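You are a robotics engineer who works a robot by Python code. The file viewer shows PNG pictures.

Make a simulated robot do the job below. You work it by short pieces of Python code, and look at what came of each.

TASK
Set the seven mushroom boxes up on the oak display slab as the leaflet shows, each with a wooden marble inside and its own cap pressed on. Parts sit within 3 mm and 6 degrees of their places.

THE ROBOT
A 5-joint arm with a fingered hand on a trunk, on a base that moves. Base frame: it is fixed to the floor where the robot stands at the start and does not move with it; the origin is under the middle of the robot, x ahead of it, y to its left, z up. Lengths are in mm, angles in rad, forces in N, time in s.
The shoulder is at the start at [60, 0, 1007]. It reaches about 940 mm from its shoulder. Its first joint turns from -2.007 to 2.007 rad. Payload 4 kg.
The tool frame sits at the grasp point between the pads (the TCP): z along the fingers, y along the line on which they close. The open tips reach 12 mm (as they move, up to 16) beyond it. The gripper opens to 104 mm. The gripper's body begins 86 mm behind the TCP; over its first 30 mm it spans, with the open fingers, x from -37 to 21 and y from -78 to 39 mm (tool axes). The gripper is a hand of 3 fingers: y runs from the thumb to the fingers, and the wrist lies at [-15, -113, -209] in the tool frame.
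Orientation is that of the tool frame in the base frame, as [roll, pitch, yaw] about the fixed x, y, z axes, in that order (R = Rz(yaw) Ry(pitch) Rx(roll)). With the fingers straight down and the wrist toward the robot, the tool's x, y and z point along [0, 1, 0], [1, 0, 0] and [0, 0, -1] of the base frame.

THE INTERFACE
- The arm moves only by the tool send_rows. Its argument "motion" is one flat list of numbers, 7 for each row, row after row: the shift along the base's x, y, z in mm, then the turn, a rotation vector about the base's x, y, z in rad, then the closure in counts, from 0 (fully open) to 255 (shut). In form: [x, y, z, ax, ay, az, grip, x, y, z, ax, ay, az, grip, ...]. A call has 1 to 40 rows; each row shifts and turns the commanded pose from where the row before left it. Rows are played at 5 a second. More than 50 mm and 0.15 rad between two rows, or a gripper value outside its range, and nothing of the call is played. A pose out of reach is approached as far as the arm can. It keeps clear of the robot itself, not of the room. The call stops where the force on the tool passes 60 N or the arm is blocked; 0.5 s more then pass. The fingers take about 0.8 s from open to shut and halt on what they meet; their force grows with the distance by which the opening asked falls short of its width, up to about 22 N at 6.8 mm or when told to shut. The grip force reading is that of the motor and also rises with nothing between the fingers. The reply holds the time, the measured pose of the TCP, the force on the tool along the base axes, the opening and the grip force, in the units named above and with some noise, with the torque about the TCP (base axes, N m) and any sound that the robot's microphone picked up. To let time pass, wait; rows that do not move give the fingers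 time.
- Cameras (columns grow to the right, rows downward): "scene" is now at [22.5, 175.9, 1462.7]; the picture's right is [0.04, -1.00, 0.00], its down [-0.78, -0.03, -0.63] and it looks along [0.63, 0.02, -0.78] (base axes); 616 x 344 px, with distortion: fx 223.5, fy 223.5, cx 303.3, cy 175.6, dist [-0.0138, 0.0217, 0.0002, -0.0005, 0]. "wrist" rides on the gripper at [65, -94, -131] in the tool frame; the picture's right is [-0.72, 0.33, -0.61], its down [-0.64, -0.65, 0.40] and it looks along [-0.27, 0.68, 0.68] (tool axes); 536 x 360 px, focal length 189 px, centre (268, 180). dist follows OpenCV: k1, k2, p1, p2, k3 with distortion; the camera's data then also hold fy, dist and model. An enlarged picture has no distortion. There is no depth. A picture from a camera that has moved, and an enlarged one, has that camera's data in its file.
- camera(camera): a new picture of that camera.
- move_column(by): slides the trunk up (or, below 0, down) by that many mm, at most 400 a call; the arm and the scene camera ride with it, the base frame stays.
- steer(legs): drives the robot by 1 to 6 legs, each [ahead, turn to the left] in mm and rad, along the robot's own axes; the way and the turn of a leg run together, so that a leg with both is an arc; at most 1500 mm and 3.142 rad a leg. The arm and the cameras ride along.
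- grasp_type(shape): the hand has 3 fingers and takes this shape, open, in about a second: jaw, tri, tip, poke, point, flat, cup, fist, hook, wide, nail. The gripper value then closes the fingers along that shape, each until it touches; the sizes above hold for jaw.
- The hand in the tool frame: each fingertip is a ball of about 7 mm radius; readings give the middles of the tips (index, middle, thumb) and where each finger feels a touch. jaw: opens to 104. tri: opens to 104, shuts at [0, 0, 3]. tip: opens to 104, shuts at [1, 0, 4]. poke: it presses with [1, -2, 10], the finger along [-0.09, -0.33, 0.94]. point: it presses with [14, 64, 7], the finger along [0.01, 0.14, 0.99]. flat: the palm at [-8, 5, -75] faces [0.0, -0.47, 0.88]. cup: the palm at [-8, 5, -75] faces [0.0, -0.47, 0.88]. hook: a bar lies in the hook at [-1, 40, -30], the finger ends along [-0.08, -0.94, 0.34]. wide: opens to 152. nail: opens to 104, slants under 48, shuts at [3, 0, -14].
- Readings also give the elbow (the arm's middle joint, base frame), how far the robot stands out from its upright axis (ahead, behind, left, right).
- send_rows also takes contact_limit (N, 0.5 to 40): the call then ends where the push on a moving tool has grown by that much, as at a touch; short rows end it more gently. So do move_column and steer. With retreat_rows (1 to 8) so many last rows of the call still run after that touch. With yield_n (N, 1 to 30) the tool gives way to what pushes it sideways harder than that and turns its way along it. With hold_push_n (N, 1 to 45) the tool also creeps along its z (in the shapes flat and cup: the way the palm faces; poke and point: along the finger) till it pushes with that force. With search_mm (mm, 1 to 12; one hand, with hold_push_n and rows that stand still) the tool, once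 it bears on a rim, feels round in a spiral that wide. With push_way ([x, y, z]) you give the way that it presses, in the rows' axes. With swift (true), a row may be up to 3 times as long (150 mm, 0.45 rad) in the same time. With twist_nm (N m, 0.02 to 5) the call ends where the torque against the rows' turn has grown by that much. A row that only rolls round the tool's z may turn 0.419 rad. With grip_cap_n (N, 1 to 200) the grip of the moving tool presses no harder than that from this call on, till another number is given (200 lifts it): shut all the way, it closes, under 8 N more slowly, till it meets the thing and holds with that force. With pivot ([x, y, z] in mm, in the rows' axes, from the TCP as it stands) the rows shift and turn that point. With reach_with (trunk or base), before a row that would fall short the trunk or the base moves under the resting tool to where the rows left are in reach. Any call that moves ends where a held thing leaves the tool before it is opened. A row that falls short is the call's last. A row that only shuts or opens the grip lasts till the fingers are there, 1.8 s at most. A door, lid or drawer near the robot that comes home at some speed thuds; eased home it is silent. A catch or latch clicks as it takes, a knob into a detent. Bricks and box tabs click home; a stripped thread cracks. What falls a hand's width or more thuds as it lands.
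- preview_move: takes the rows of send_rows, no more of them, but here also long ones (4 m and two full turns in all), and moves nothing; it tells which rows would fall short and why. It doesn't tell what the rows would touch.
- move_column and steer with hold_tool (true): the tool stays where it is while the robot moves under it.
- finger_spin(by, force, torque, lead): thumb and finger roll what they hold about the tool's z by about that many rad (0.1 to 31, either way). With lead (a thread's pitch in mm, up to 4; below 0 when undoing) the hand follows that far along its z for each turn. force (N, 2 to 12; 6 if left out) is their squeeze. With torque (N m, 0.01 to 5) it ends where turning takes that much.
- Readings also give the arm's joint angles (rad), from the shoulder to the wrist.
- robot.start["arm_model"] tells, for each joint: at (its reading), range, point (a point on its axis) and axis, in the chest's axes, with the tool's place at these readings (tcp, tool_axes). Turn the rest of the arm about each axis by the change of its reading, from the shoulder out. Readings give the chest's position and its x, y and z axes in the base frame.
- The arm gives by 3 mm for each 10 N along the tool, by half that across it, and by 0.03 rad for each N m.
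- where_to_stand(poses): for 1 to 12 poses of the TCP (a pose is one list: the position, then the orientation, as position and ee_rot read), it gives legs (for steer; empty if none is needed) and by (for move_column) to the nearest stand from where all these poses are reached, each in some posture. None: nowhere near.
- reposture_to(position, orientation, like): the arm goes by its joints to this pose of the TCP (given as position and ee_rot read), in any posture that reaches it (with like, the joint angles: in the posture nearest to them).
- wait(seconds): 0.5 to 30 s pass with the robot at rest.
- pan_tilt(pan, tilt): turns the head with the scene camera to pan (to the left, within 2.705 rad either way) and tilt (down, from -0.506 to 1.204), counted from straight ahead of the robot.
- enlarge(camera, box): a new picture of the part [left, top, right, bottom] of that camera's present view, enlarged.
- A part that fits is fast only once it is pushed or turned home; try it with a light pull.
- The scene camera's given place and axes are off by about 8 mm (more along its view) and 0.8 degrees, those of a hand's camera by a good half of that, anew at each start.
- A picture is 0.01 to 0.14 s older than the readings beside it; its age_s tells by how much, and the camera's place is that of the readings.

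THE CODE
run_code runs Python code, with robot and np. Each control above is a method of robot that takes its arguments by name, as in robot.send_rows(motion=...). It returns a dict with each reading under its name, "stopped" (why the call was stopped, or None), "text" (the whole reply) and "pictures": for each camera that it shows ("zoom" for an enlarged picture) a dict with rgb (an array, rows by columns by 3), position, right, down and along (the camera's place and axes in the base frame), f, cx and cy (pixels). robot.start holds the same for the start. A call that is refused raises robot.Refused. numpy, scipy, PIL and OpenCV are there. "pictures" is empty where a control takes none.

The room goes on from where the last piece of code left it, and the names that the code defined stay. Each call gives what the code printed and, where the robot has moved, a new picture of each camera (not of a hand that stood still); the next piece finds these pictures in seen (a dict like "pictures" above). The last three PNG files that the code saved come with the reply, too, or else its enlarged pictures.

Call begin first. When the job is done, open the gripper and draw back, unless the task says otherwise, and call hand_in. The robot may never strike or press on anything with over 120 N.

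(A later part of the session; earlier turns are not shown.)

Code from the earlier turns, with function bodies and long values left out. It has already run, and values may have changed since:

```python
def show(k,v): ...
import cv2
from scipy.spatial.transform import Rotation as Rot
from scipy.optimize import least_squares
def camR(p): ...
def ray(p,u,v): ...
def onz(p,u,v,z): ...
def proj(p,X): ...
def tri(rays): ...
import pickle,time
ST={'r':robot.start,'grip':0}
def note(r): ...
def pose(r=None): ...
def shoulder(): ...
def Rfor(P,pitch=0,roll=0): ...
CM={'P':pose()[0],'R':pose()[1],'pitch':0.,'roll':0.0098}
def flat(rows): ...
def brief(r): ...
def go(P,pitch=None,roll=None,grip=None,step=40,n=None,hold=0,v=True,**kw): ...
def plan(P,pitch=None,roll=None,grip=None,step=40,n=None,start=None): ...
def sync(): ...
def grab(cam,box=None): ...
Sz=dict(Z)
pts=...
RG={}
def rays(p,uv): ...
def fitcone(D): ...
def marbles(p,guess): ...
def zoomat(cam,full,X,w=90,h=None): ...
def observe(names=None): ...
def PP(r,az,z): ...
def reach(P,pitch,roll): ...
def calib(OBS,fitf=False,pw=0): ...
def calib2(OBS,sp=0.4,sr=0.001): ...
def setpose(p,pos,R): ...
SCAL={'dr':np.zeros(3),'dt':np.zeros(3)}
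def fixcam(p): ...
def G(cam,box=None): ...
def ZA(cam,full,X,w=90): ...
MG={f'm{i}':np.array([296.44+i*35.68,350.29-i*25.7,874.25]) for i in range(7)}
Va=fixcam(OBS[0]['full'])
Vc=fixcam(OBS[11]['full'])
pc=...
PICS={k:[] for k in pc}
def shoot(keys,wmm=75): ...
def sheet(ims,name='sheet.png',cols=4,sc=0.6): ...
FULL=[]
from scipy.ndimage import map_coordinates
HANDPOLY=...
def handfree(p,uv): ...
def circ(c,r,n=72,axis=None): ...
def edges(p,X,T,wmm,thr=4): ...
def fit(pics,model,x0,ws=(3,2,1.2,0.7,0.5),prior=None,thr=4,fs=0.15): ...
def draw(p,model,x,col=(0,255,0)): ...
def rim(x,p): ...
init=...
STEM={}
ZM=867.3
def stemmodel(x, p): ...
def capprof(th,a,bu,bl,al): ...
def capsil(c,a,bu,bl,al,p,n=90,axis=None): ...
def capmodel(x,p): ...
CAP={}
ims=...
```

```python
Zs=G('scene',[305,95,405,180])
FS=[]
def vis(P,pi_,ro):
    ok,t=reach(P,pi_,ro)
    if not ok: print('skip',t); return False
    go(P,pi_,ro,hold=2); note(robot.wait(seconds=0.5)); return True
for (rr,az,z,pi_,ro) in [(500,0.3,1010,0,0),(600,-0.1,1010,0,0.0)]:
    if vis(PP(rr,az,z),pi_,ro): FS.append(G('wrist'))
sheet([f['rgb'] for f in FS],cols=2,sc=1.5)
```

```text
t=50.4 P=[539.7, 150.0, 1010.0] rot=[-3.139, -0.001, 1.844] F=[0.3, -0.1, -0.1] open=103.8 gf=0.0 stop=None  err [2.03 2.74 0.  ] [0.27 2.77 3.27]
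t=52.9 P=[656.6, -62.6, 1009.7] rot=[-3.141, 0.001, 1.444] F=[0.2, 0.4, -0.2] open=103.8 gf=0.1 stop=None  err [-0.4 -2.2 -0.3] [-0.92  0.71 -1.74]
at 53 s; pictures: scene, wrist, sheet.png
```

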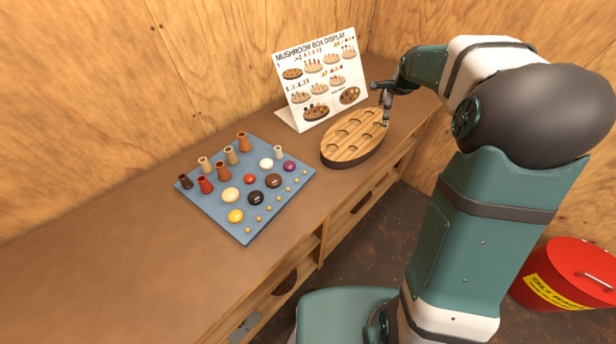

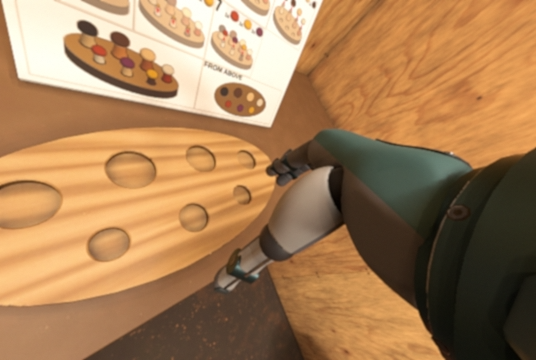

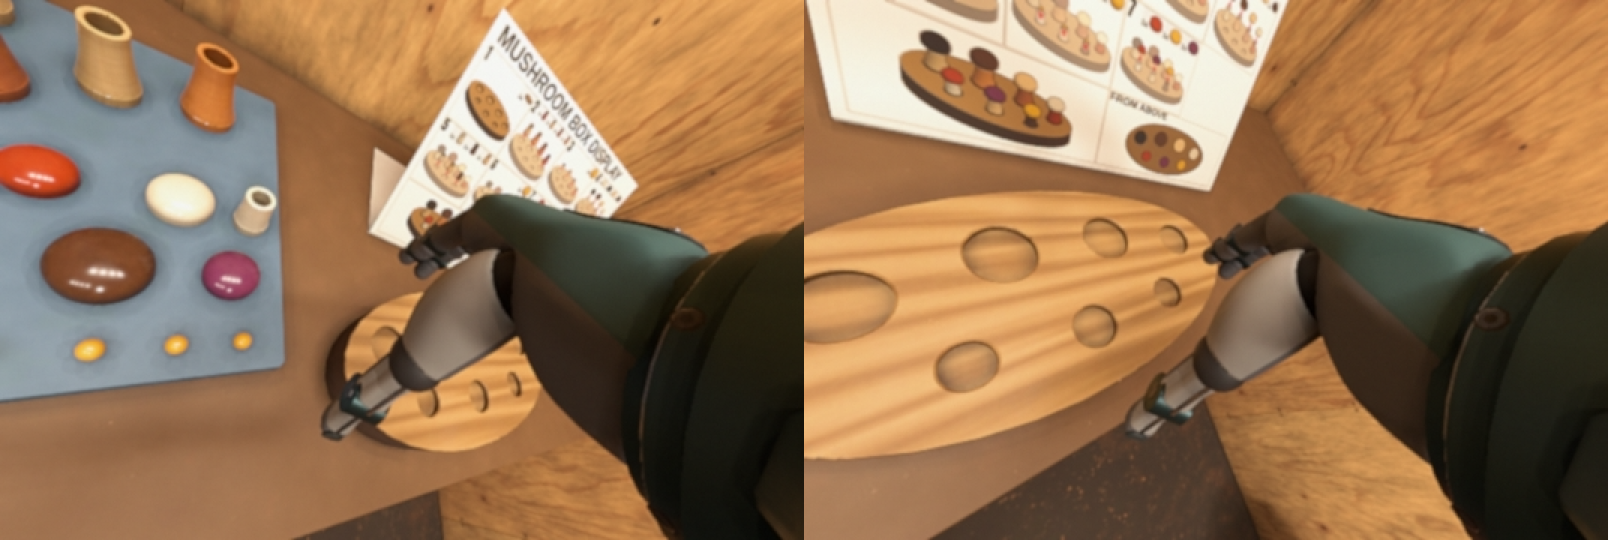

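```python
hp={'hB':(27,204),'hO':(131,170),'hC':(201,158),'hR':(246,159),'hW':(109,244),'hT':(193,217),'hD':(242,195)}
hs={'hB':(213,214),'hO':(253,157),'hC':(306,109),'hR':(365,74),'hW':(298,217),'hT':(355,168),'hD':(397,119)}
for k in hp:
    X,e=tri([ray(FS[1],*hp[k]),ray(Zs,*hs[k])]); print(k,X,e); RG[k]=X
zz=np.median([RG[k][2] for k in hp]); 
for k in hp: RG[k]=onz(FS[1],*hp[k],zz)
FS.append(shoot(hp,60))
for (rr,az,z,pi_,ro) in [(520,-0.05,1000,0,0),(660,-0.22,1000,0.15,0.3),(660,0.0,1010,0.3,-0.5),(560,-0.2,1000,0,-0.3)]:
    if vis(PP(rr,az,z),pi_,ro): FS.append(shoot(hp,60))
sheet([f['rgb'] for f in FS[2:]],cols=3,sc=1)
```

```text
hB [609.84  94.56 900.76] [0.2, 0.2]
hO [678.81  55.42 908.48] [0.3, 0.3]
hC [741.96   1.63 916.29] [0.8, 0.8]
hR [778.62 -55.27 931.57] [2.1, 2.1]
hW [604.39  22.82 905.75] [2.0, 2.0]
hT [663.34 -32.65 911.93] [3.0, 3.0]
hD [727.18 -79.33 917.51] [3.5, 3.5]
t=54.4 P=[578.3, -26.4, 999.8] rot=[-3.14, 0.001, 1.493] F=[0.0, -0.1, -0.3] open=103.8 gf=0.0 stop=None  err [-1.05  0.09 -0.2 ] [-0.87  1.67  1.11]
t=56.4 P=[703.4, -145.3, 997.5] rot=[-2.969, -0.14, 1.043] F=[0.0, 0.3, -0.2] open=103.8 gf=0.1 stop=None  err [-0.69 -0.77 -2.5 ] [ 0.94  3.71 -4.01]
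t=59.7 P=[719.6, -1.5, 1010.9] rot=[-2.801, 0.164, 2.054] F=[0.5, -0.1, -0.2] open=103.8 gf=0.1 stop=None  err [-0.4 -1.   0.9] [-1.17  0.53  2.57]
t=62.0 P=[607.9, -113.0, 998.8] rot=[-3.114, 0.18, 1.605] F=[0.4, -0.8, -0.5] open=103.8 gf=0.1 stop=None  err [-0.94 -1.25 -1.2 ] [-1.4   5.64 -2.05]
at 63 s; pictures: scene, wrist, sheet.png
```

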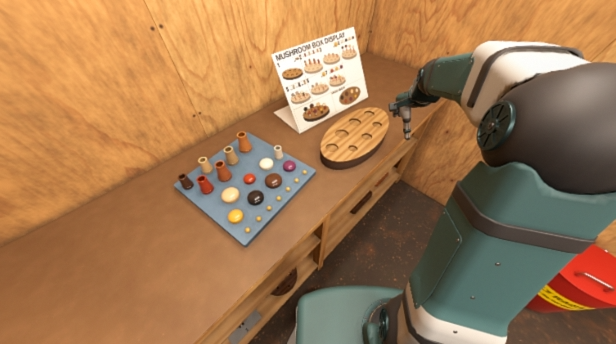

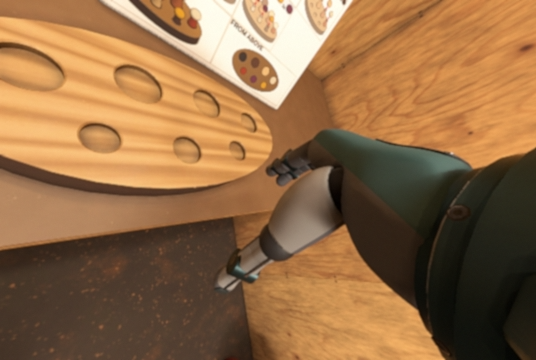

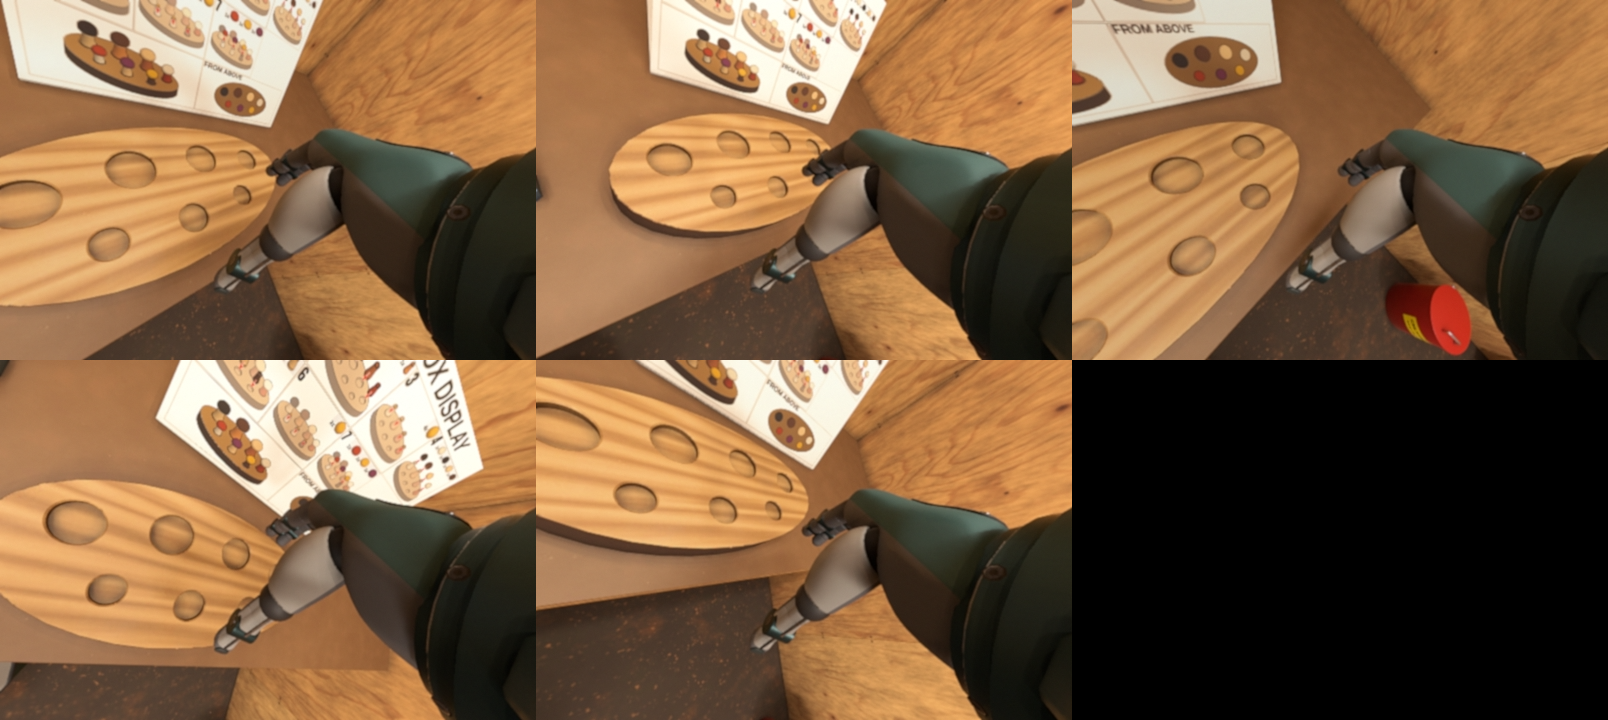

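```python
ini={'hB':[(2,27,204),(3,133,159),(5,77,162)],'hO':[(2,131,170),(3,197,143),(5,171,174),(6,138,83)],'hC':[(2,201,158),(3,244,142),(4,105,175),(5,236,193),(6,206,103)],'hR':[(2,246,159),(4,176,146),(6,249,122)],'hW':[(2,109,244),(3,187,196),(5,107,229),(6,100,138)],'hT':[(2,193,217),(3,241,187),(4,121,256),(5,188,245),(6,187,150)],'hD':[(2,242,195),(4,183,196),(6,237,150)]}
def hole(x,p):
    X,T,U=circ(x[:3],x[3],n=90); return [(X,T,np.ones(len(X),bool))]
HOLE={};ims=[]
for k,rr in {'hB':22.2,'hO':25.2,'hC':23.7,'hR':20.7,'hW':16.2,'hT':19.2,'hD':17.7}.items():
    X,e=tri([ray(FS[i],u,v) for i,u,v in ini[k]]); RG[k]=X
    x,q=fit(PICS[k],hole,np.r_[X,rr],ws=(2,1.5,1,0.7,0.5),thr=3); HOLE[k]=x; print(k,X,e,x,q)
    ims+=[draw(p,hole,x) for p in PICS[k][:5]]+[np.zeros((360,536,3),np.uint8)]*(5-len(PICS[k][:5]))
sheet(ims,cols=5,sc=0.65)
```

```text
hB [610.59 100.37 891.07] [2.3, 2.3, 0.9] [610.72  99.19 894.45  21.91] (0.05, 160)
hO [685.2   59.59 896.24] [1.5, 1.9, 0.2, 0.3] [686.72  58.34 895.22  25.22] (0.11, 165)
hC [758.93   2.04 893.72] [0.5, 0.3, 0.4, 0.1, 1.0] [759.1    0.73 894.06  23.64] (0.14, 238)
hR [815.96 -64.1  894.97] [0.5, 0.2, 0.4] [816.75 -65.46 893.55  20.42] (0.08, 214)
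hW [606.91  26.19 893.14] [0.6, 1.1, 0.5, 0.1] [607.12  25.65 893.48  16.61] (0.09, 157)
hT [671.36 -33.37 892.86] [0.7, 0.7, 0.7, 0.9, 0.5] [672.07 -34.32 893.79  19.3 ] (0.1, 184)
hD [743.83 -83.72 894.18] [0.7, 0.3, 0.7] [744.71 -84.63 893.58  17.46] (0.07, 187)
at 63 s; pictures: sheet.png
```

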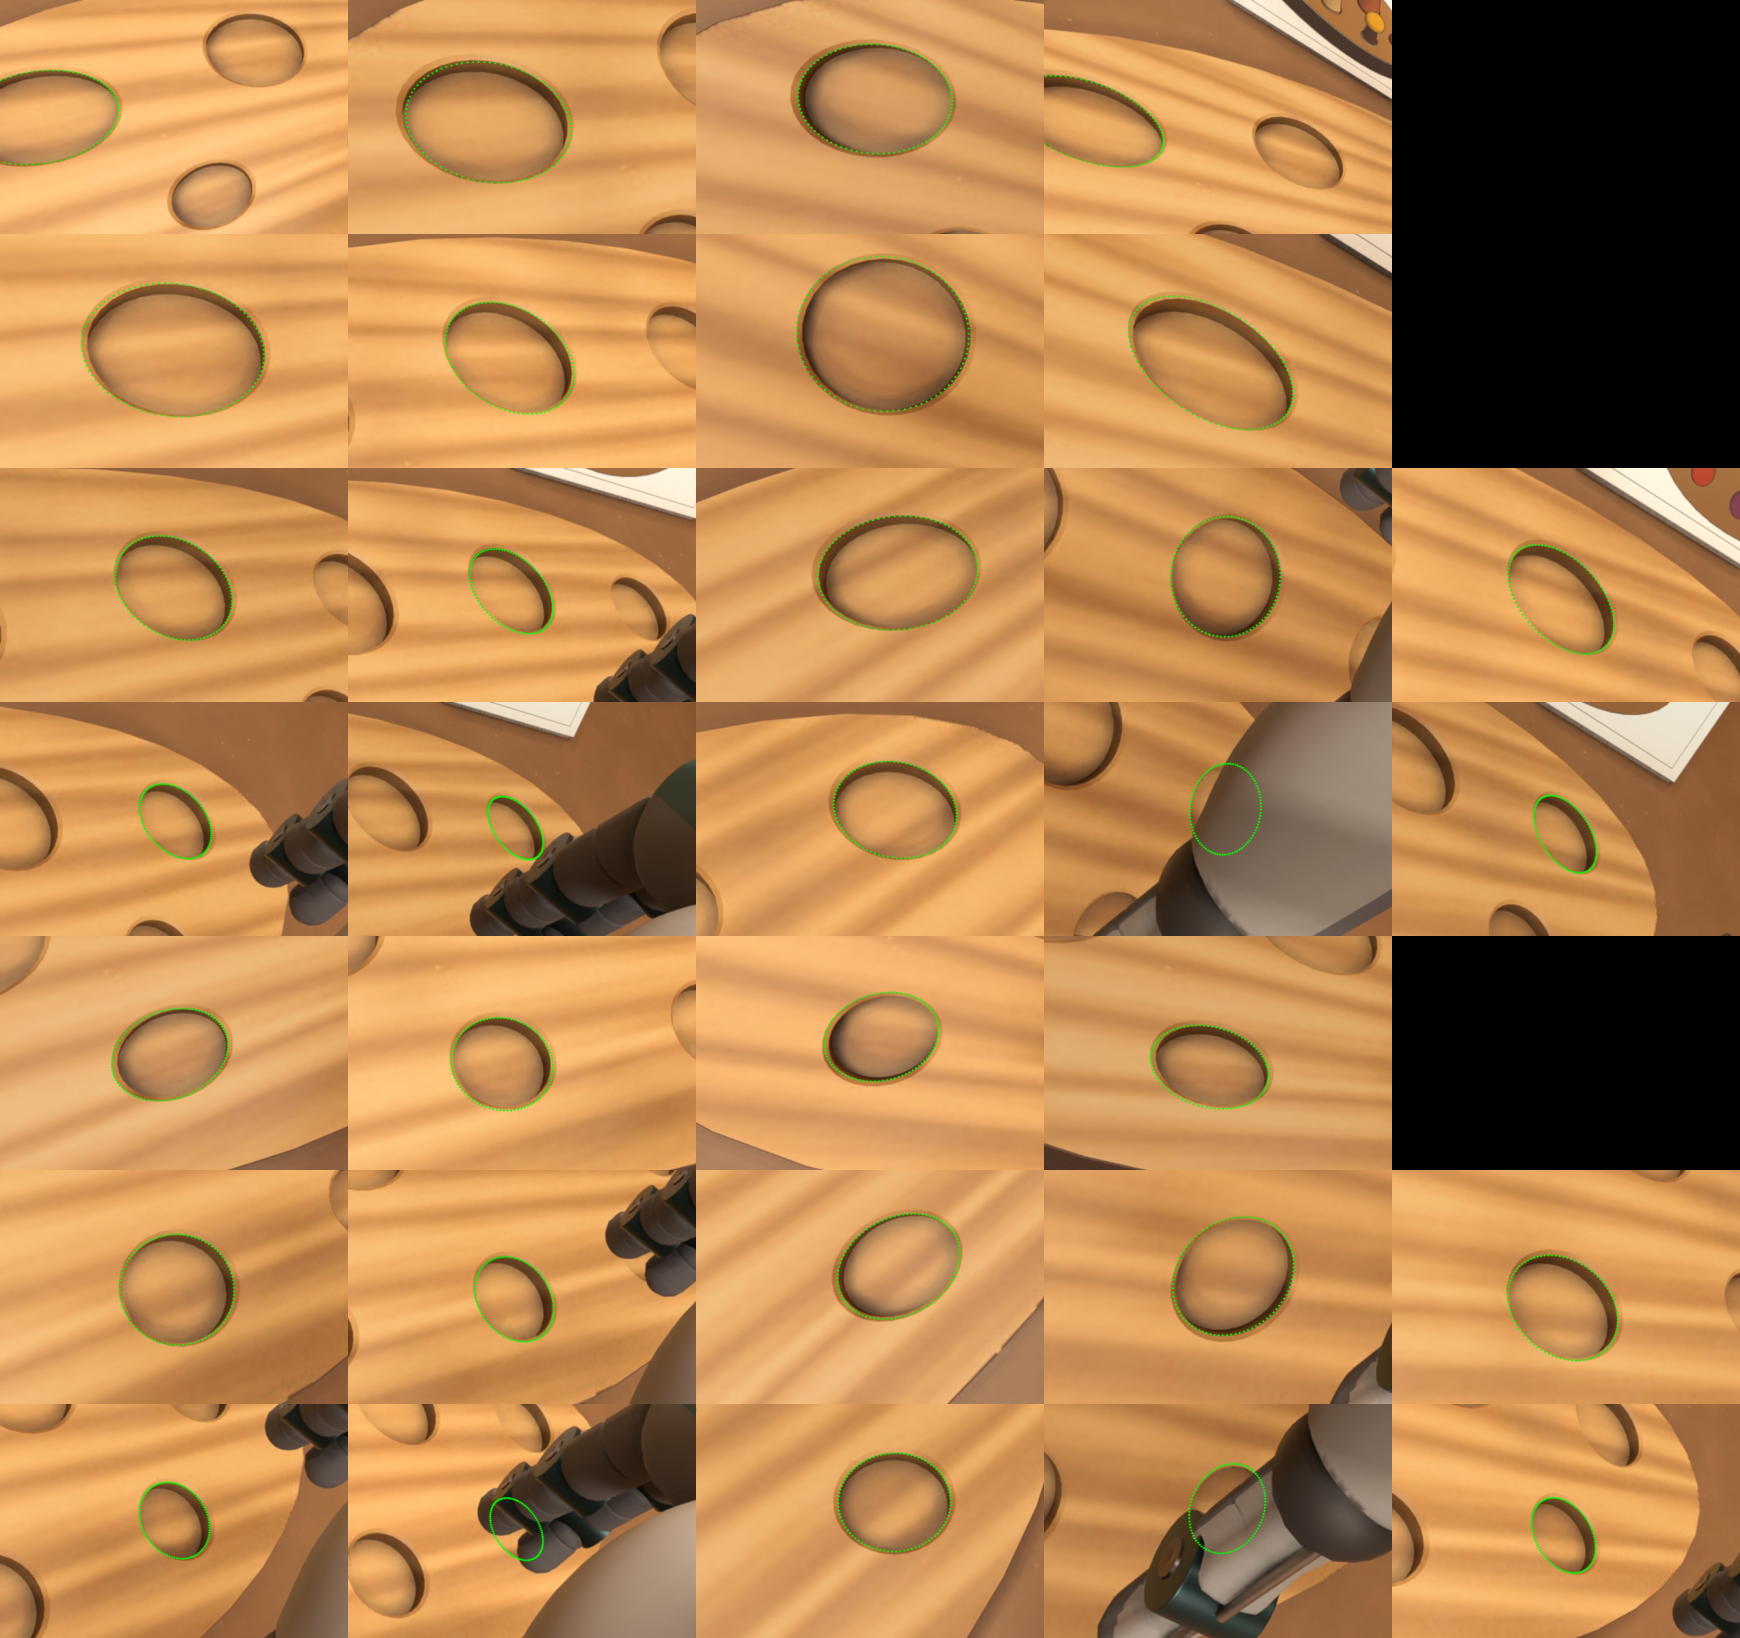

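```python
pickle.dump((STEM,CAP,HOLE,MG),open('meas.pkl','wb'))
vis(PP(480,-0.45,1020),0,0)
def grip(g,hold=1,v=True,**kw):
    r=note(robot.send_rows(motion=[0,0,0,0,0,0,float(g)]*hold,**kw)); ST['grip']=g
    if v: print(g,'open',r['opening'],'gf',r['grip_force'],r['fingertips'],r['stopped'],r['wrist_force'])
    return r
ims=[]
full=G('scene')
for shp in ('jaw','tri','tip'):
    r=note(robot.grasp_type(shape=shp)); ST['grip']=0; print(shp)
    for g in (0,100,150,200,255):
        r=grip(g,2)
        if g in (100,150,200) : ims.append(ZA('scene',full,pose()[0]+[0,0,50],130)['rgb'])
    grip(0,1,False)
print(r['text'])
sheet(ims,cols=3,sc=0.9)
```

```text
t=64.4 P=[491.4, -208.7, 1017.9] rot=[-3.14, 0.002, 1.092] F=[0.3, 0.4, 0.0] open=103.8 gf=0.0 stop=None  err [-0.81  0.58 -2.1 ] [-1.04  2.34  2.52]
jaw
0 open 103.8 gf 0.0 [[6.2, 58.0, 3.3], [-10.5, 60.3, 3.6], [0.0, -58.1, 2.1]] None [1.3, 0.4, 0.2]
100 open 63.4 gf 0.0 [[6.5, 38.3, 4.6], [-10.6, 39.4, 3.8], [0.6, -38.1, 3.2]] None [0.5, 0.2, 0.1]
150 open 41.5 gf 0.0 [[5.8, 27.7, 4.2], [-10.7, 28.5, 2.9], [-0.2, -29.0, 3.4]] None [0.7, -0.2, 0.0]
200 open 23.6 gf 0.1 [[5.6, 17.4, 3.2], [-10.5, 18.0, 3.5], [0.2, -18.3, 1.4]] None [-0.7, 0.1, 1.1]
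255 open 0.1 gf 21.6 [[2.6, 3.1, 3.4], [-10.4, 0.6, 3.5], [-0.8, -4.7, 2.0]] None [0.0, -0.1, -0.3]
tri
0 open 97.8 gf 0.0 [[8.3, 56.2, 4.5], [-8.1, 59.3, 3.5], [-0.2, -58.8, 2.5]] None [-0.4, -0.4, -0.7]
100 open 62.9 gf 0.1 [[9.1, 38.9, 3.7], [-8.9, 39.2, 3.6], [-0.4, -39.2, 3.5]] None [-0.2, 0.9, 0.2]
150 open 42.5 gf 0.1 [[7.5, 28.5, 3.7], [-8.7, 28.4, 4.4], [0.5, -29.3, 3.1]] None [-0.2, -0.1, -0.6]
200 open 23.3 gf 0.0 [[8.7, 17.5, 3.0], [-9.1, 18.3, 4.0], [-0.7, -19.0, 3.3]] None [0.4, -0.1, -0.4]
255 open 0.0 gf 22.3 [[9.4, 1.3, 3.2], [-6.8, 2.7, 2.9], [0.9, -2.6, 1.6]] None [0.0, -0.7, 0.0]
tip
0 open 97.2 gf 0.0 [[0.3, 57.9, 3.2], [-9.3, -3.8, -46.9], [-0.1, -59.5, 0.8]] None [0.4, 0.5, 0.0]
100 open 61.9 gf 0.1 [[0.5, 37.3, 4.5], [-9.3, -3.8, -46.9], [-0.4, -40.1, 3.2]] None [-0.3, 0.7, 0.1]
150 open 42.2 gf 0.1 [[0.1, 28.0, 3.7], [-9.3, -3.8, -46.9], [0.0, -28.8, 2.1]] None [0.0, -0.2, -0.5]
200 open 21.4 gf 0.1 [[1.4, 18.2, 3.6], [-8.6, -3.0, -46.7], [0.3, -18.7, 2.7]] None [0.2, 0.1, 0.3]
255 open 0.1 gf 21.6 [[5.6, 1.8, 3.8], [-8.8, -4.5, -49.7], [-0.5, -4.7, 3.3]] None [-0.1, 0.0, 0.3]
t: 94.2
position: [491.6, -208.9, 1017.8]
ee_rot: [-3.14, 0.002, 1.092]
wrist_force: [-0.1, 0.0, 0.3]
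mean force: [0.12, 0.14, -0.14]
wrist_torque: [0.02, -0.06, 0.03]
opening: 0.1
grip_force: 21.6
shape: tip
fingertips: [[5.6, 1.8, 3.8], [-8.8, -4.5, -49.7], [-0.5, -4.7, 3.3]]
joint angles: [0.482, -0.017, 0.0, 2.037, 0.0, 0.48, -0.003]
elbow: [87.2, -13.7, 1347.5]
joints allow a turn about the tool's z of: [0.0, 0.0]
trunk travel left (down, up): [-520.0, 470.0]
robot x, y, heading: [0.0, -0.8, -0.002]
stands out: [536.0, 286.0, 326.0, 326.0]
chest position: [-0.5, -0.2, 1007.2]
chest axes: [[1.0, 0.0, 0.0], [0.0, 1.0, 0.0], [0.0, 0.0, 1.0]]
head pan, tilt: [0.037, 0.892]
at 99 s; pictures: scene, wrist, sheet.png
```

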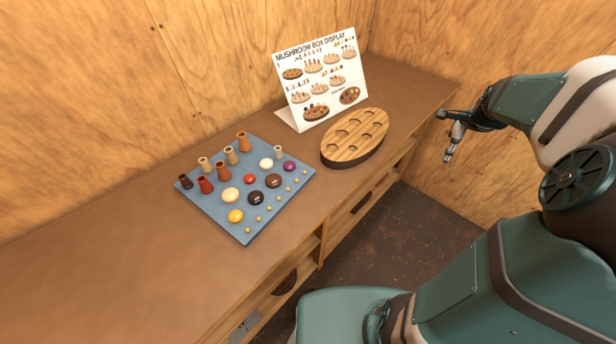

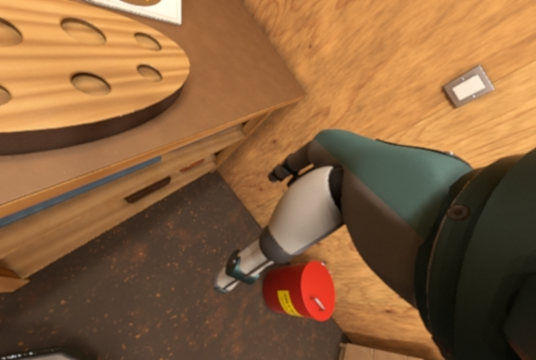

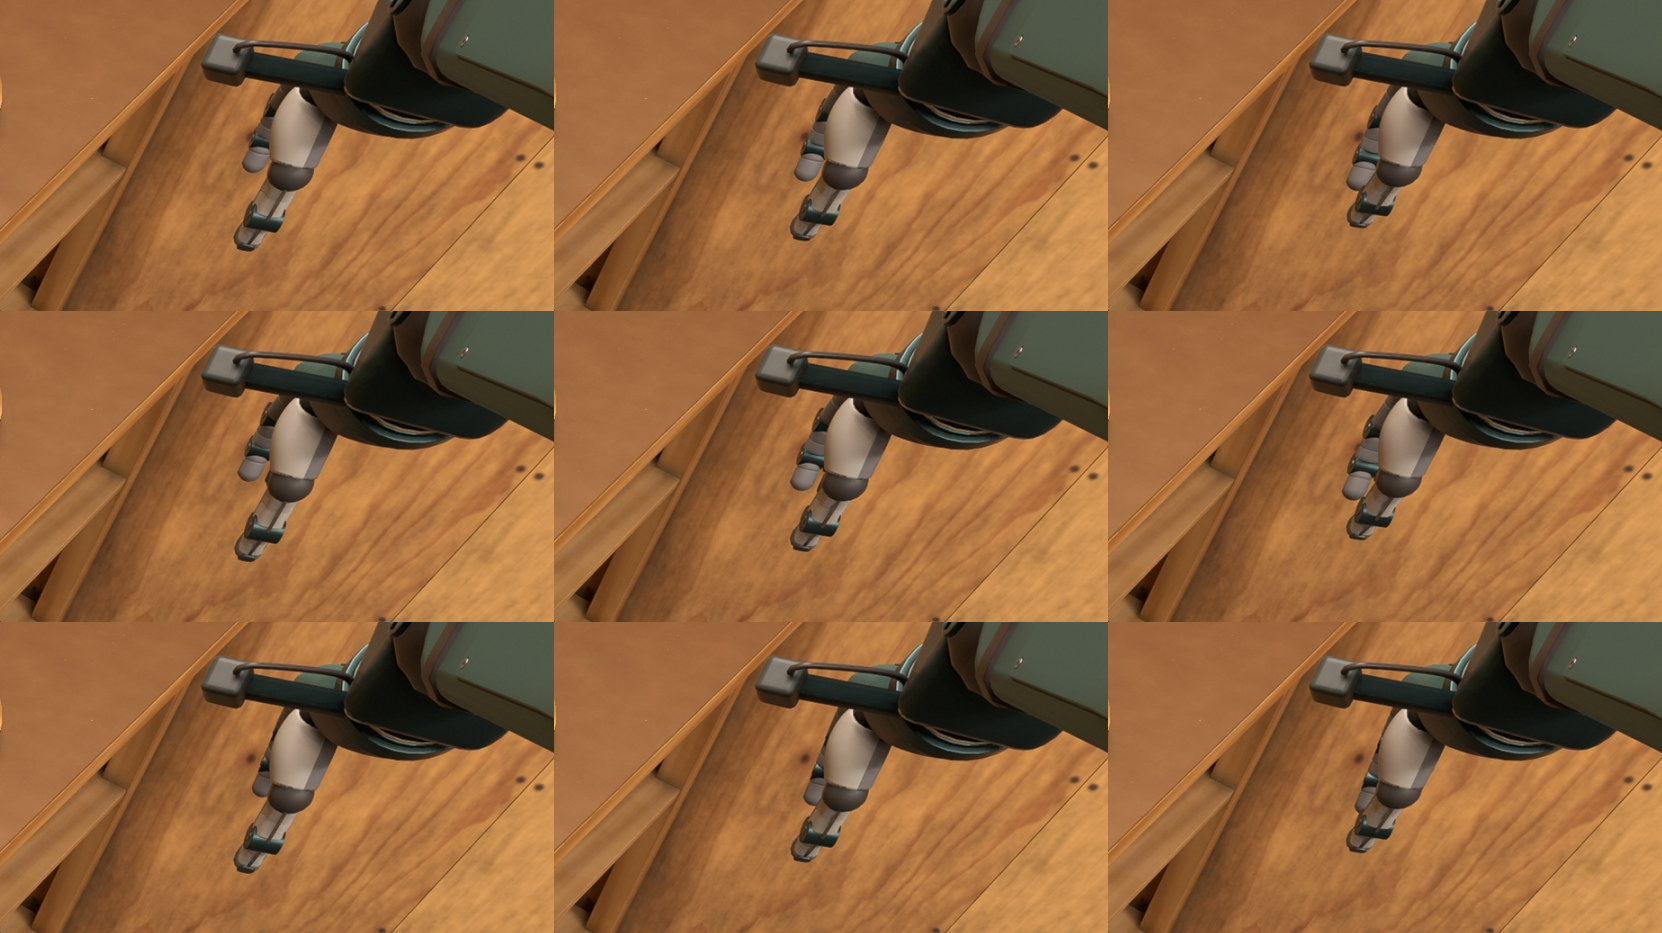

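```python
note(robot.grasp_type(shape='tri')); ST['grip']=0
grip(150,1)
ims=[]
for ro in (-1.3,):
    vis(PP(480,-0.35,1060),0.2,ro)
    full=G('scene')
    for g in (150,90):
        grip(g,1)
        z=ZA('scene',full,pose()[0]-60*pose()[1][:,2],150); P,R=pose(); im=cv2.resize(z['rgb'],None,fx=2,fy=2,interpolation=cv2.INTER_CUBIC)
        for y in range(-80,81,20):
            for zz in range(-120,21,20):
                u,v=proj(z,P+R@[0,y,zz])[0]*2+0.5; cv2.circle(im,(int(u),int(v)),4 if (y==0 and zz==0) else 2,(0,255,0) if y else (255,0,0),-1)
        ims.append(im)
        print(R.T@(z['position']-P))
sheet(ims,cols=1,sc=1)
```

```text
150 open 42.8 gf 0.0 [[7.6, 28.4, 4.2], [-9.1, 28.1, 3.8], [-0.2, -30.5, 3.8]] None [0.0, -0.2, -0.1]
t=107.6 P=[509.9, -167.0, 1058.8] rot=[-2.62, 0.427, 2.558] F=[0.2, 0.2, -0.4] open=42.5 gf=0.0 stop=None  err [-1.   -1.91 -1.2 ] [-1.46  2.69  1.  ]
150 open 42.5 gf 0.0 [[7.6, 28.4, 4.2], [-9.1, 28.1, 3.8], [-0.2, -30.5, 3.8]] None [0.7, -0.4, 0.3]
[ 374.72 -290.79 -541.33]
90 open 67.2 gf 0.1 [[7.8, 39.6, 4.6], [-8.5, 40.5, 4.1], [0.2, -42.8, 3.2]] None [-0.2, -0.4, 0.4]
[ 374.72 -290.79 -541.33]
at 109 s; pictures: scene, wrist, sheet.png
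```

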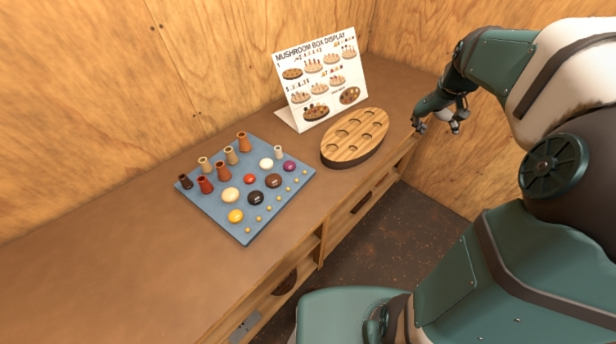

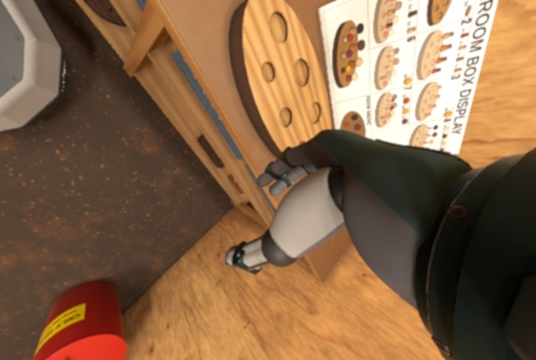

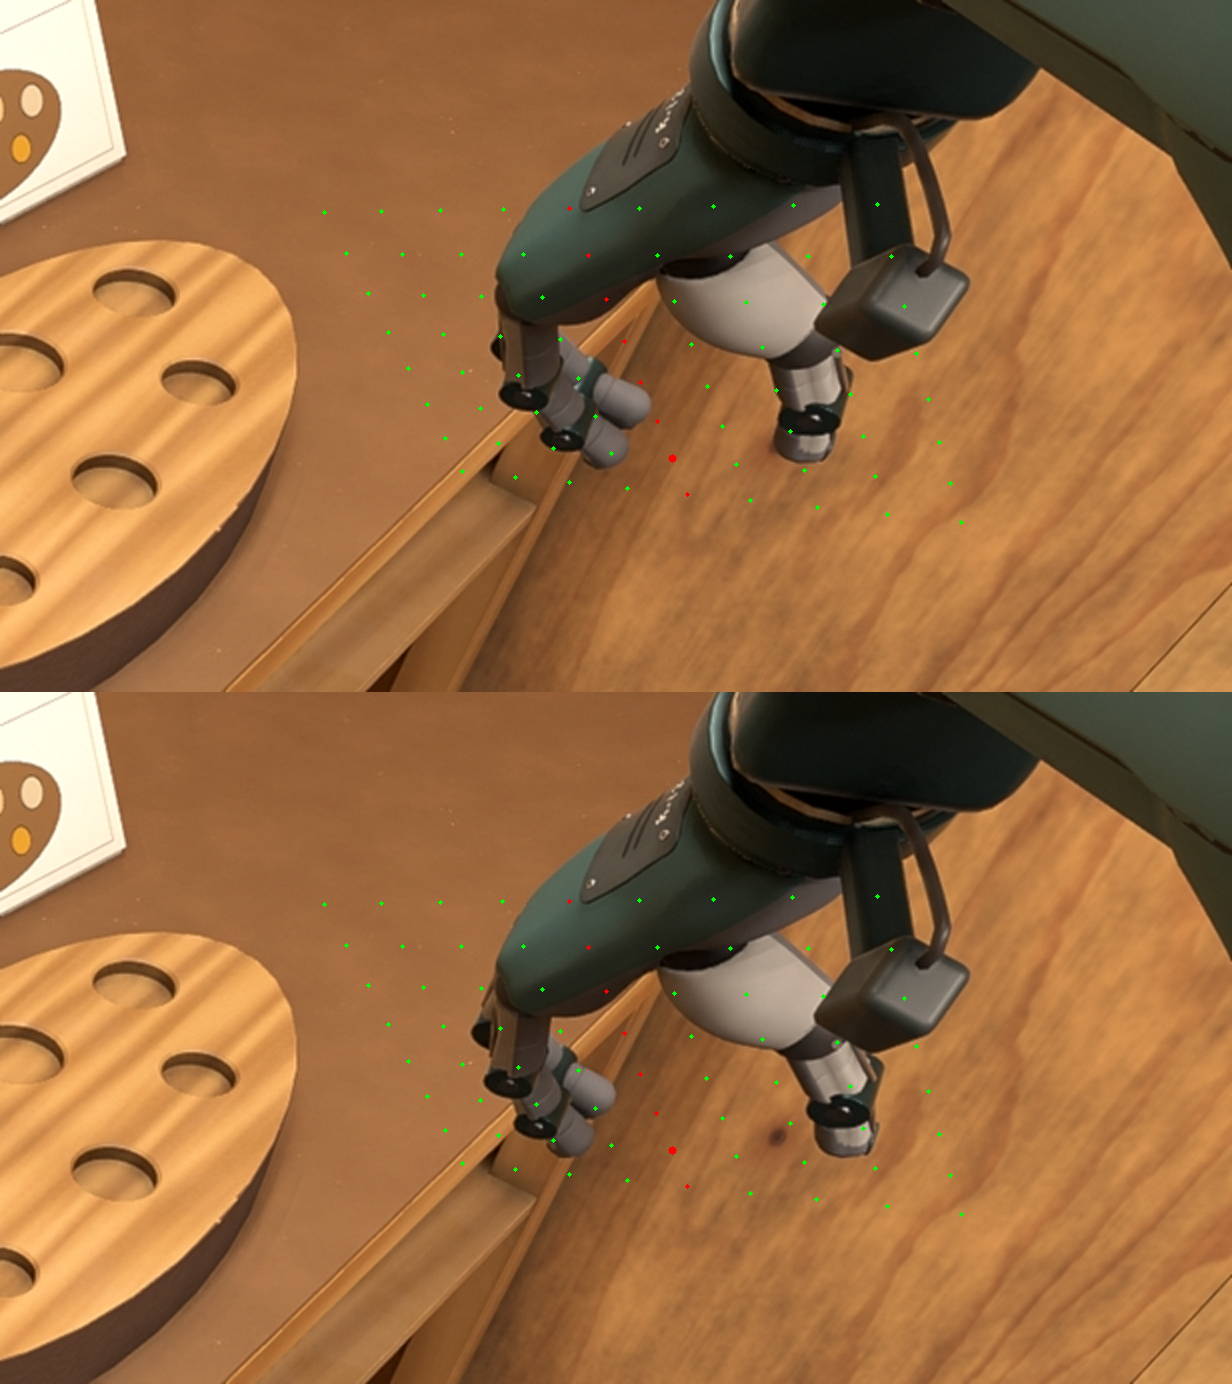

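```python
vis(PP(480,-0.35,1020),0,0)
full=G('scene'); SP=[]
SP=[G('scene',b) for b in ([170,140,273,198],[210,125,313,183],[215,180,318,238],[305,115,408,173],[305,100,408,158])]
# first guess from hand-picked points
L=[(Sz,pts[k][0],MG[k]) for k in MG]+[(Sz,pts[k][0],STEM[k][:3]) for k in STEM]+[(Zs,hs[k],HOLE[k][:3]) for k in hs]
def camwith(p,x):
    pos,R=p['raw'] if 'raw' in p else (p['position'],camR(p)); return setpose(dict(p),pos+R@x[3:6],R@Rot.from_rotvec(x[:3]).as_matrix())
s=least_squares(lambda x:np.concatenate([proj(camwith(p,x),X)[0]-uv for p,uv,X in L]),np.zeros(6),loss='soft_l1'); print(s.x*[1e3,1e3,1e3,1,1,1],np.sqrt(np.mean(s.fun**2)))
SCAL['dr'],SCAL['dt']=s.x[:3],s.x[3:]
SP=[fixcam(p) for p in SP]
def scenecal(SP,stems,holes,marbs):
    x=np.r_[SCAL['dr'],SCAL['dt']]
    def curves(p):
        o=[]
        for k in stems: o+=rim(STEM[k],p)
        for k in holes: o+=hole(HOLE[k],p)
        for k in marbs: o.append(capsil(MG[k],7,7,7,7,p,36))
        return o
    for w in (2,1.2,0.8):
        D=[]
        for p in SP:
            p['fim']=cv2.GaussianBlur(p['rgb'].astype(np.float32),(0,0),1.0); q=camwith(p,x)
            for X,T,v in curves(q):
                E,nn,ok,sc=edges(q,X,T,w,6)
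                if ok.sum()>8: D.append((p,X[ok],E[ok],nn[ok],sc))
        s=least_squares(lambda x:np.concatenate([np.sum((proj(camwith(p,x),X)-E)*nn,1)/sc for p,X,E,nn,sc in D]),x,loss='cauchy',f_scale=0.4,x_scale=[1e-3]*3+[1]*3); x=s.x
    print(x*[1e3,1e3,1e3,1,1,1],np.median(abs(s.fun)),len(s.fun)); SCAL['dr'],SCAL['dt']=x[:3],x[3:]
    return [draw(camwith(p,x),lambda x,p:curves(p),None) for p in SP]
ims=scenecal(SP,STEM,HOLE,MG); sheet(ims,cols=2,sc=1)
def perr(P,r=None):
    Pm,Rm=pose(r); return Pm-P, Rot.from_matrix(Rm@Rfor(P,CM['pitch'],CM['roll']).T).as_rotvec()
P=np.r_[STEM['sB'][:2],975]
go([P[0],P[1],1010],0,0,hold=1); go(P,hold=2)
for i in range(4):
    e,a=perr(P); r=note(robot.send_rows(motion=list(-e)+list(-a)+[ST['grip']]+[0]*6+[ST['grip']])); print(perr(P)[0],perr(P)[1]*1000,G('wrist')['tool'][0]-P)
```

```text
t=112.5 P=[511.4, -165.7, 1018.8] rot=[-3.141, -0.001, 1.188] F=[0.6, -0.5, -0.6] open=67.3 gf=0.1 stop=None  err [ 0.5  -0.61 -1.2 ] [ 1.15  0.18 -1.48]
[ 3.28 -5.16 17.04 -2.78  4.33  8.3 ] 0.5247229058482713
[ 6.38 -9.31 16.24  0.72  6.38  8.14] 0.11293919487685378 1948
t=117.7 P=[563.9, 452.9, 1007.6] rot=[-3.138, 0.0, 2.285] F=[0.1, -0.1, -0.5] open=67.3 gf=0.0 stop=None  err [ 1.99 -1.76 -2.4 ] [-2.35  2.71 -0.2 ]
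t=118.4 P=[562.2, 456.4, 972.9] rot=[-3.139, 0.001, 2.286] F=[-0.3, -0.7, 0.7] open=67.3 gf=0.1 stop=None  err [ 0.29  1.74 -2.1 ] [-2.45  1.3   0.79]
[ 0.39 -1.46 -0.3 ] [-1.9  -0.86 -1.2 ] [ 0.41 -0.79 -0.6 ]
[ 0.79 -0.56  0.5 ] [-3.21  0.65 -1.21] [ 0.64 -0.44  0.27]
[-0.71  2.24  0.8 ] [ 3.31  0.76 -1.21] [-0.84  1.64 -0.32]
[ 0.19 -1.46 -1.4 ] [ 3.11 -2.06 -2.21] [ 0.06 -1.48 -1.33]
at 121 s; pictures: scene, wrist, sheet.png
```

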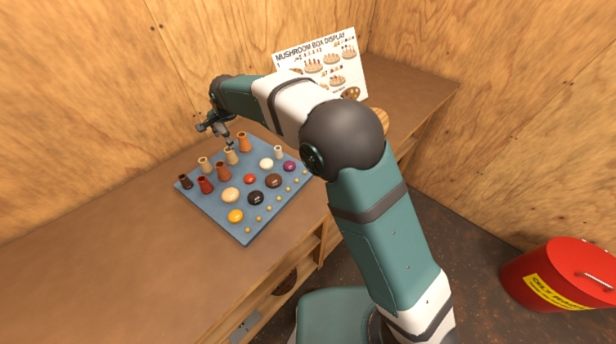

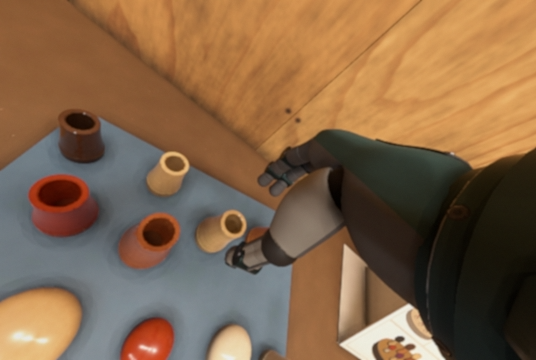

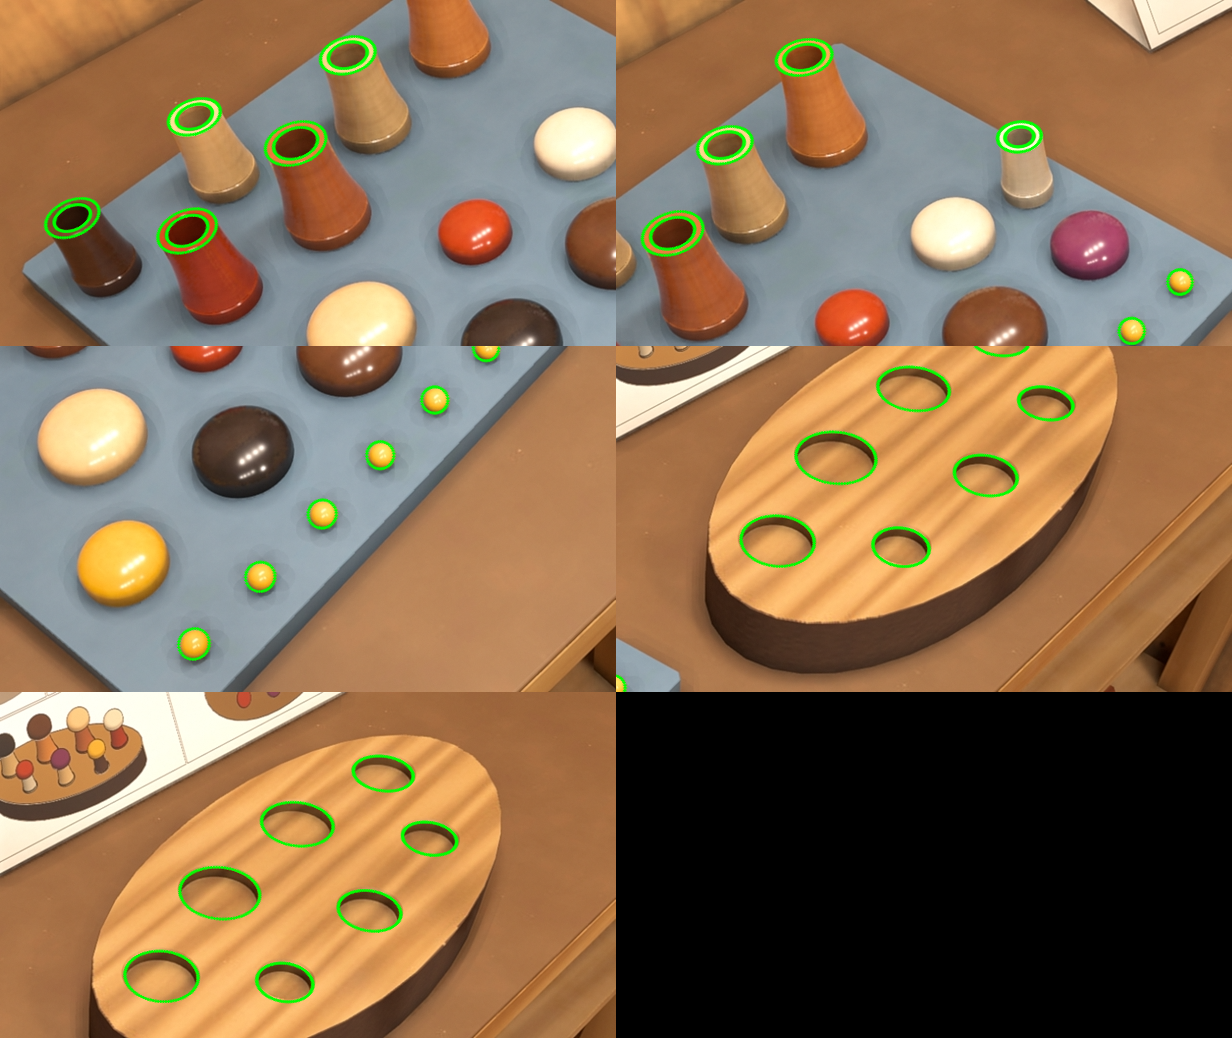

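```python
def moved(p,x):
    T,Rt=p['tool']; Re=Rot.from_rotvec(x[3:6]).as_matrix(); q=dict(p)
    q['tool']=(T+x[:3],Re@Rt); return setpose(q,T+x[:3]+Re@(p['position']-T),Re@camR(p))
def locate(pics,curves,sp=1.0,sr=0.002,thr=5,ws=(2,1.2,0.7)):
    x=np.zeros(6)
    for p in pics: p['fim']=cv2.GaussianBlur(p['rgb'].astype(np.float32),(0,0),1.0)
    for w in ws:
        D=[]
        for p in pics:
            q=moved(p,x)
            for X,T,v in curves(q):
                if np.min((X-q['position'])@q['along'])<20: continue
                E,nn,ok,sc=edges(q,X,T,w,thr); ok&=v
                if ok.sum()>5: D.append((p,X[ok],E[ok],nn[ok],sc))
        s=least_squares(lambda x:np.concatenate([np.sum((proj(moved(p,x),X)-E)*nn,1)/sc for p,X,E,nn,sc in D]+[x[:3]/sp*0.25,x[3:]/sr*0.25]),x,loss='cauchy',f_scale=0.3,x_scale=[1]*3+[1e-3]*3); x=s.x
    return x,(round(float(np.median(abs(s.fun))),2),len(s.fun))
def cur(p): return sum([rim(STEM[k],p) for k in ('sB','sC','sT','sR','sD')],[])
cmd=np.zeros(3)
for d in ([0,0,0],[0,0,0],[0,1,0],[0,1,0],[0,1,0],[0,-1,0],[0,-1,0],[0,0,1],[0,0,1],[0,0,-1],[0,0,-1],[0,0,-3]):
    r=note(robot.send_rows(motion=list(map(float,d))+[0,0,0,ST['grip']]+[0]*6+[ST['grip']])); cmd+=d
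    pics=[G('wrist',[110,140,260,270]),G('wrist',[20,100,170,240])]
    x,q=locate(pics,cur); print(cmd,'read',pose()[0]-P,'vis',pics[0]['tool'][0]+x[:3]-P,x[3:]*1000,q,r['joint angles'])
```

```text
[0. 0. 0.] read [ 0.09 -1.56 -1.7 ] vis [-0.49 -1.49 -1.99] [ 0.43  0.36 -0.41] (0.06, 695) [-0.712, 0.574, 0.0, 1.353, 0.0, 0.565, 0.002]
[0. 0. 0.] read [ 0.09 -1.56 -1.7 ] vis [-0.5  -1.51 -2.  ] [ 0.42  0.34 -0.3 ] (0.07, 697) [-0.712, 0.574, 0.0, 1.353, 0.0, 0.565, 0.002]
[0. 1. 0.] read [ 0.09 -1.36 -0.9 ] vis [-0.52 -1.34 -1.24] [ 0.25  0.41 -0.7 ] (0.06, 703) [-0.712, 0.574, 0.0, 1.351, 0.0, 0.569, 0.002]
[0. 2. 0.] read [-0.71  0.54 -0.6 ] vis [-0.47 -0.07 -1.39] [ 0.09 -0.23 -0.56] (0.06, 707) [-0.714, 0.576, 0.0, 1.347, 0.0, 0.569, 0.003]
[0. 3. 0.] read [-1.01  0.84 -1.7 ] vis [ 0.59  0.81 -1.72] [-0.14  0.68 -0.9 ] (0.07, 676) [-0.714, 0.581, 0.0, 1.34, 0.0, 0.572, 0.003]
[0. 2. 0.] read [-0.71 -1.06 -1.4 ] vis [-0.47 -0.17 -1.45] [ 0.3   0.39 -1.33] (0.07, 695) [-0.714, 0.578, 0.0, 1.347, 0.0, 0.567, 0.003]
[0. 1. 0.] read [-0.01 -0.26 -1.3 ] vis [-0.31 -0.75 -1.79] [ 0.09 -0.31 -1.61] (0.07, 698) [-0.714, 0.576, 0.0, 1.349, 0.0, 0.567, 0.002]
[0. 1. 1.] read [-1.41 -0.36  0.1 ] vis [-0.3  -0.68 -1.03] [ 0.07 -0.17 -1.55] (0.07, 696) [-0.714, 0.576, 0.0, 1.347, 0.0, 0.571, 0.002]
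[0. 1. 2.] read [-0.11  0.24  0.7 ] vis [ 0.7  -0.45 -0.2 ] [-0.16  0.03 -0.5 ] (0.07, 715) [-0.712, 0.578, 0.0, 1.342, 0.0, 0.574, 0.002]
[0. 1. 1.] read [-0.11 -1.76  0.9 ] vis [ 0.74 -1.27 -0.35] [ 0.14 -0.53 -0.25] (0.07, 713) [-0.712, 0.576, 0.0, 1.346, 0.0, 0.572, 0.002]
[0. 1. 0.] read [-1.31 -0.16 -1.  ] vis [-0.17 -0.97 -1.46] [-0.66  0.15  0.45] (0.07, 686) [-0.714, 0.576, 0.0, 1.349, 0.0, 0.567, 0.002]
[ 0.  1. -3.] read [-1.61 -0.46 -5.4 ] vis [-0.06 -1.72 -4.57] [0.63 0.84 0.33] (0.07, 704) [-0.712, 0.578, 0.0, 1.356, 0.0, 0.559, 0.002]
at 127 s; pictures: scene, wrist, 382_zoom.png, 384_zoom.png, 385_zoom.png
```

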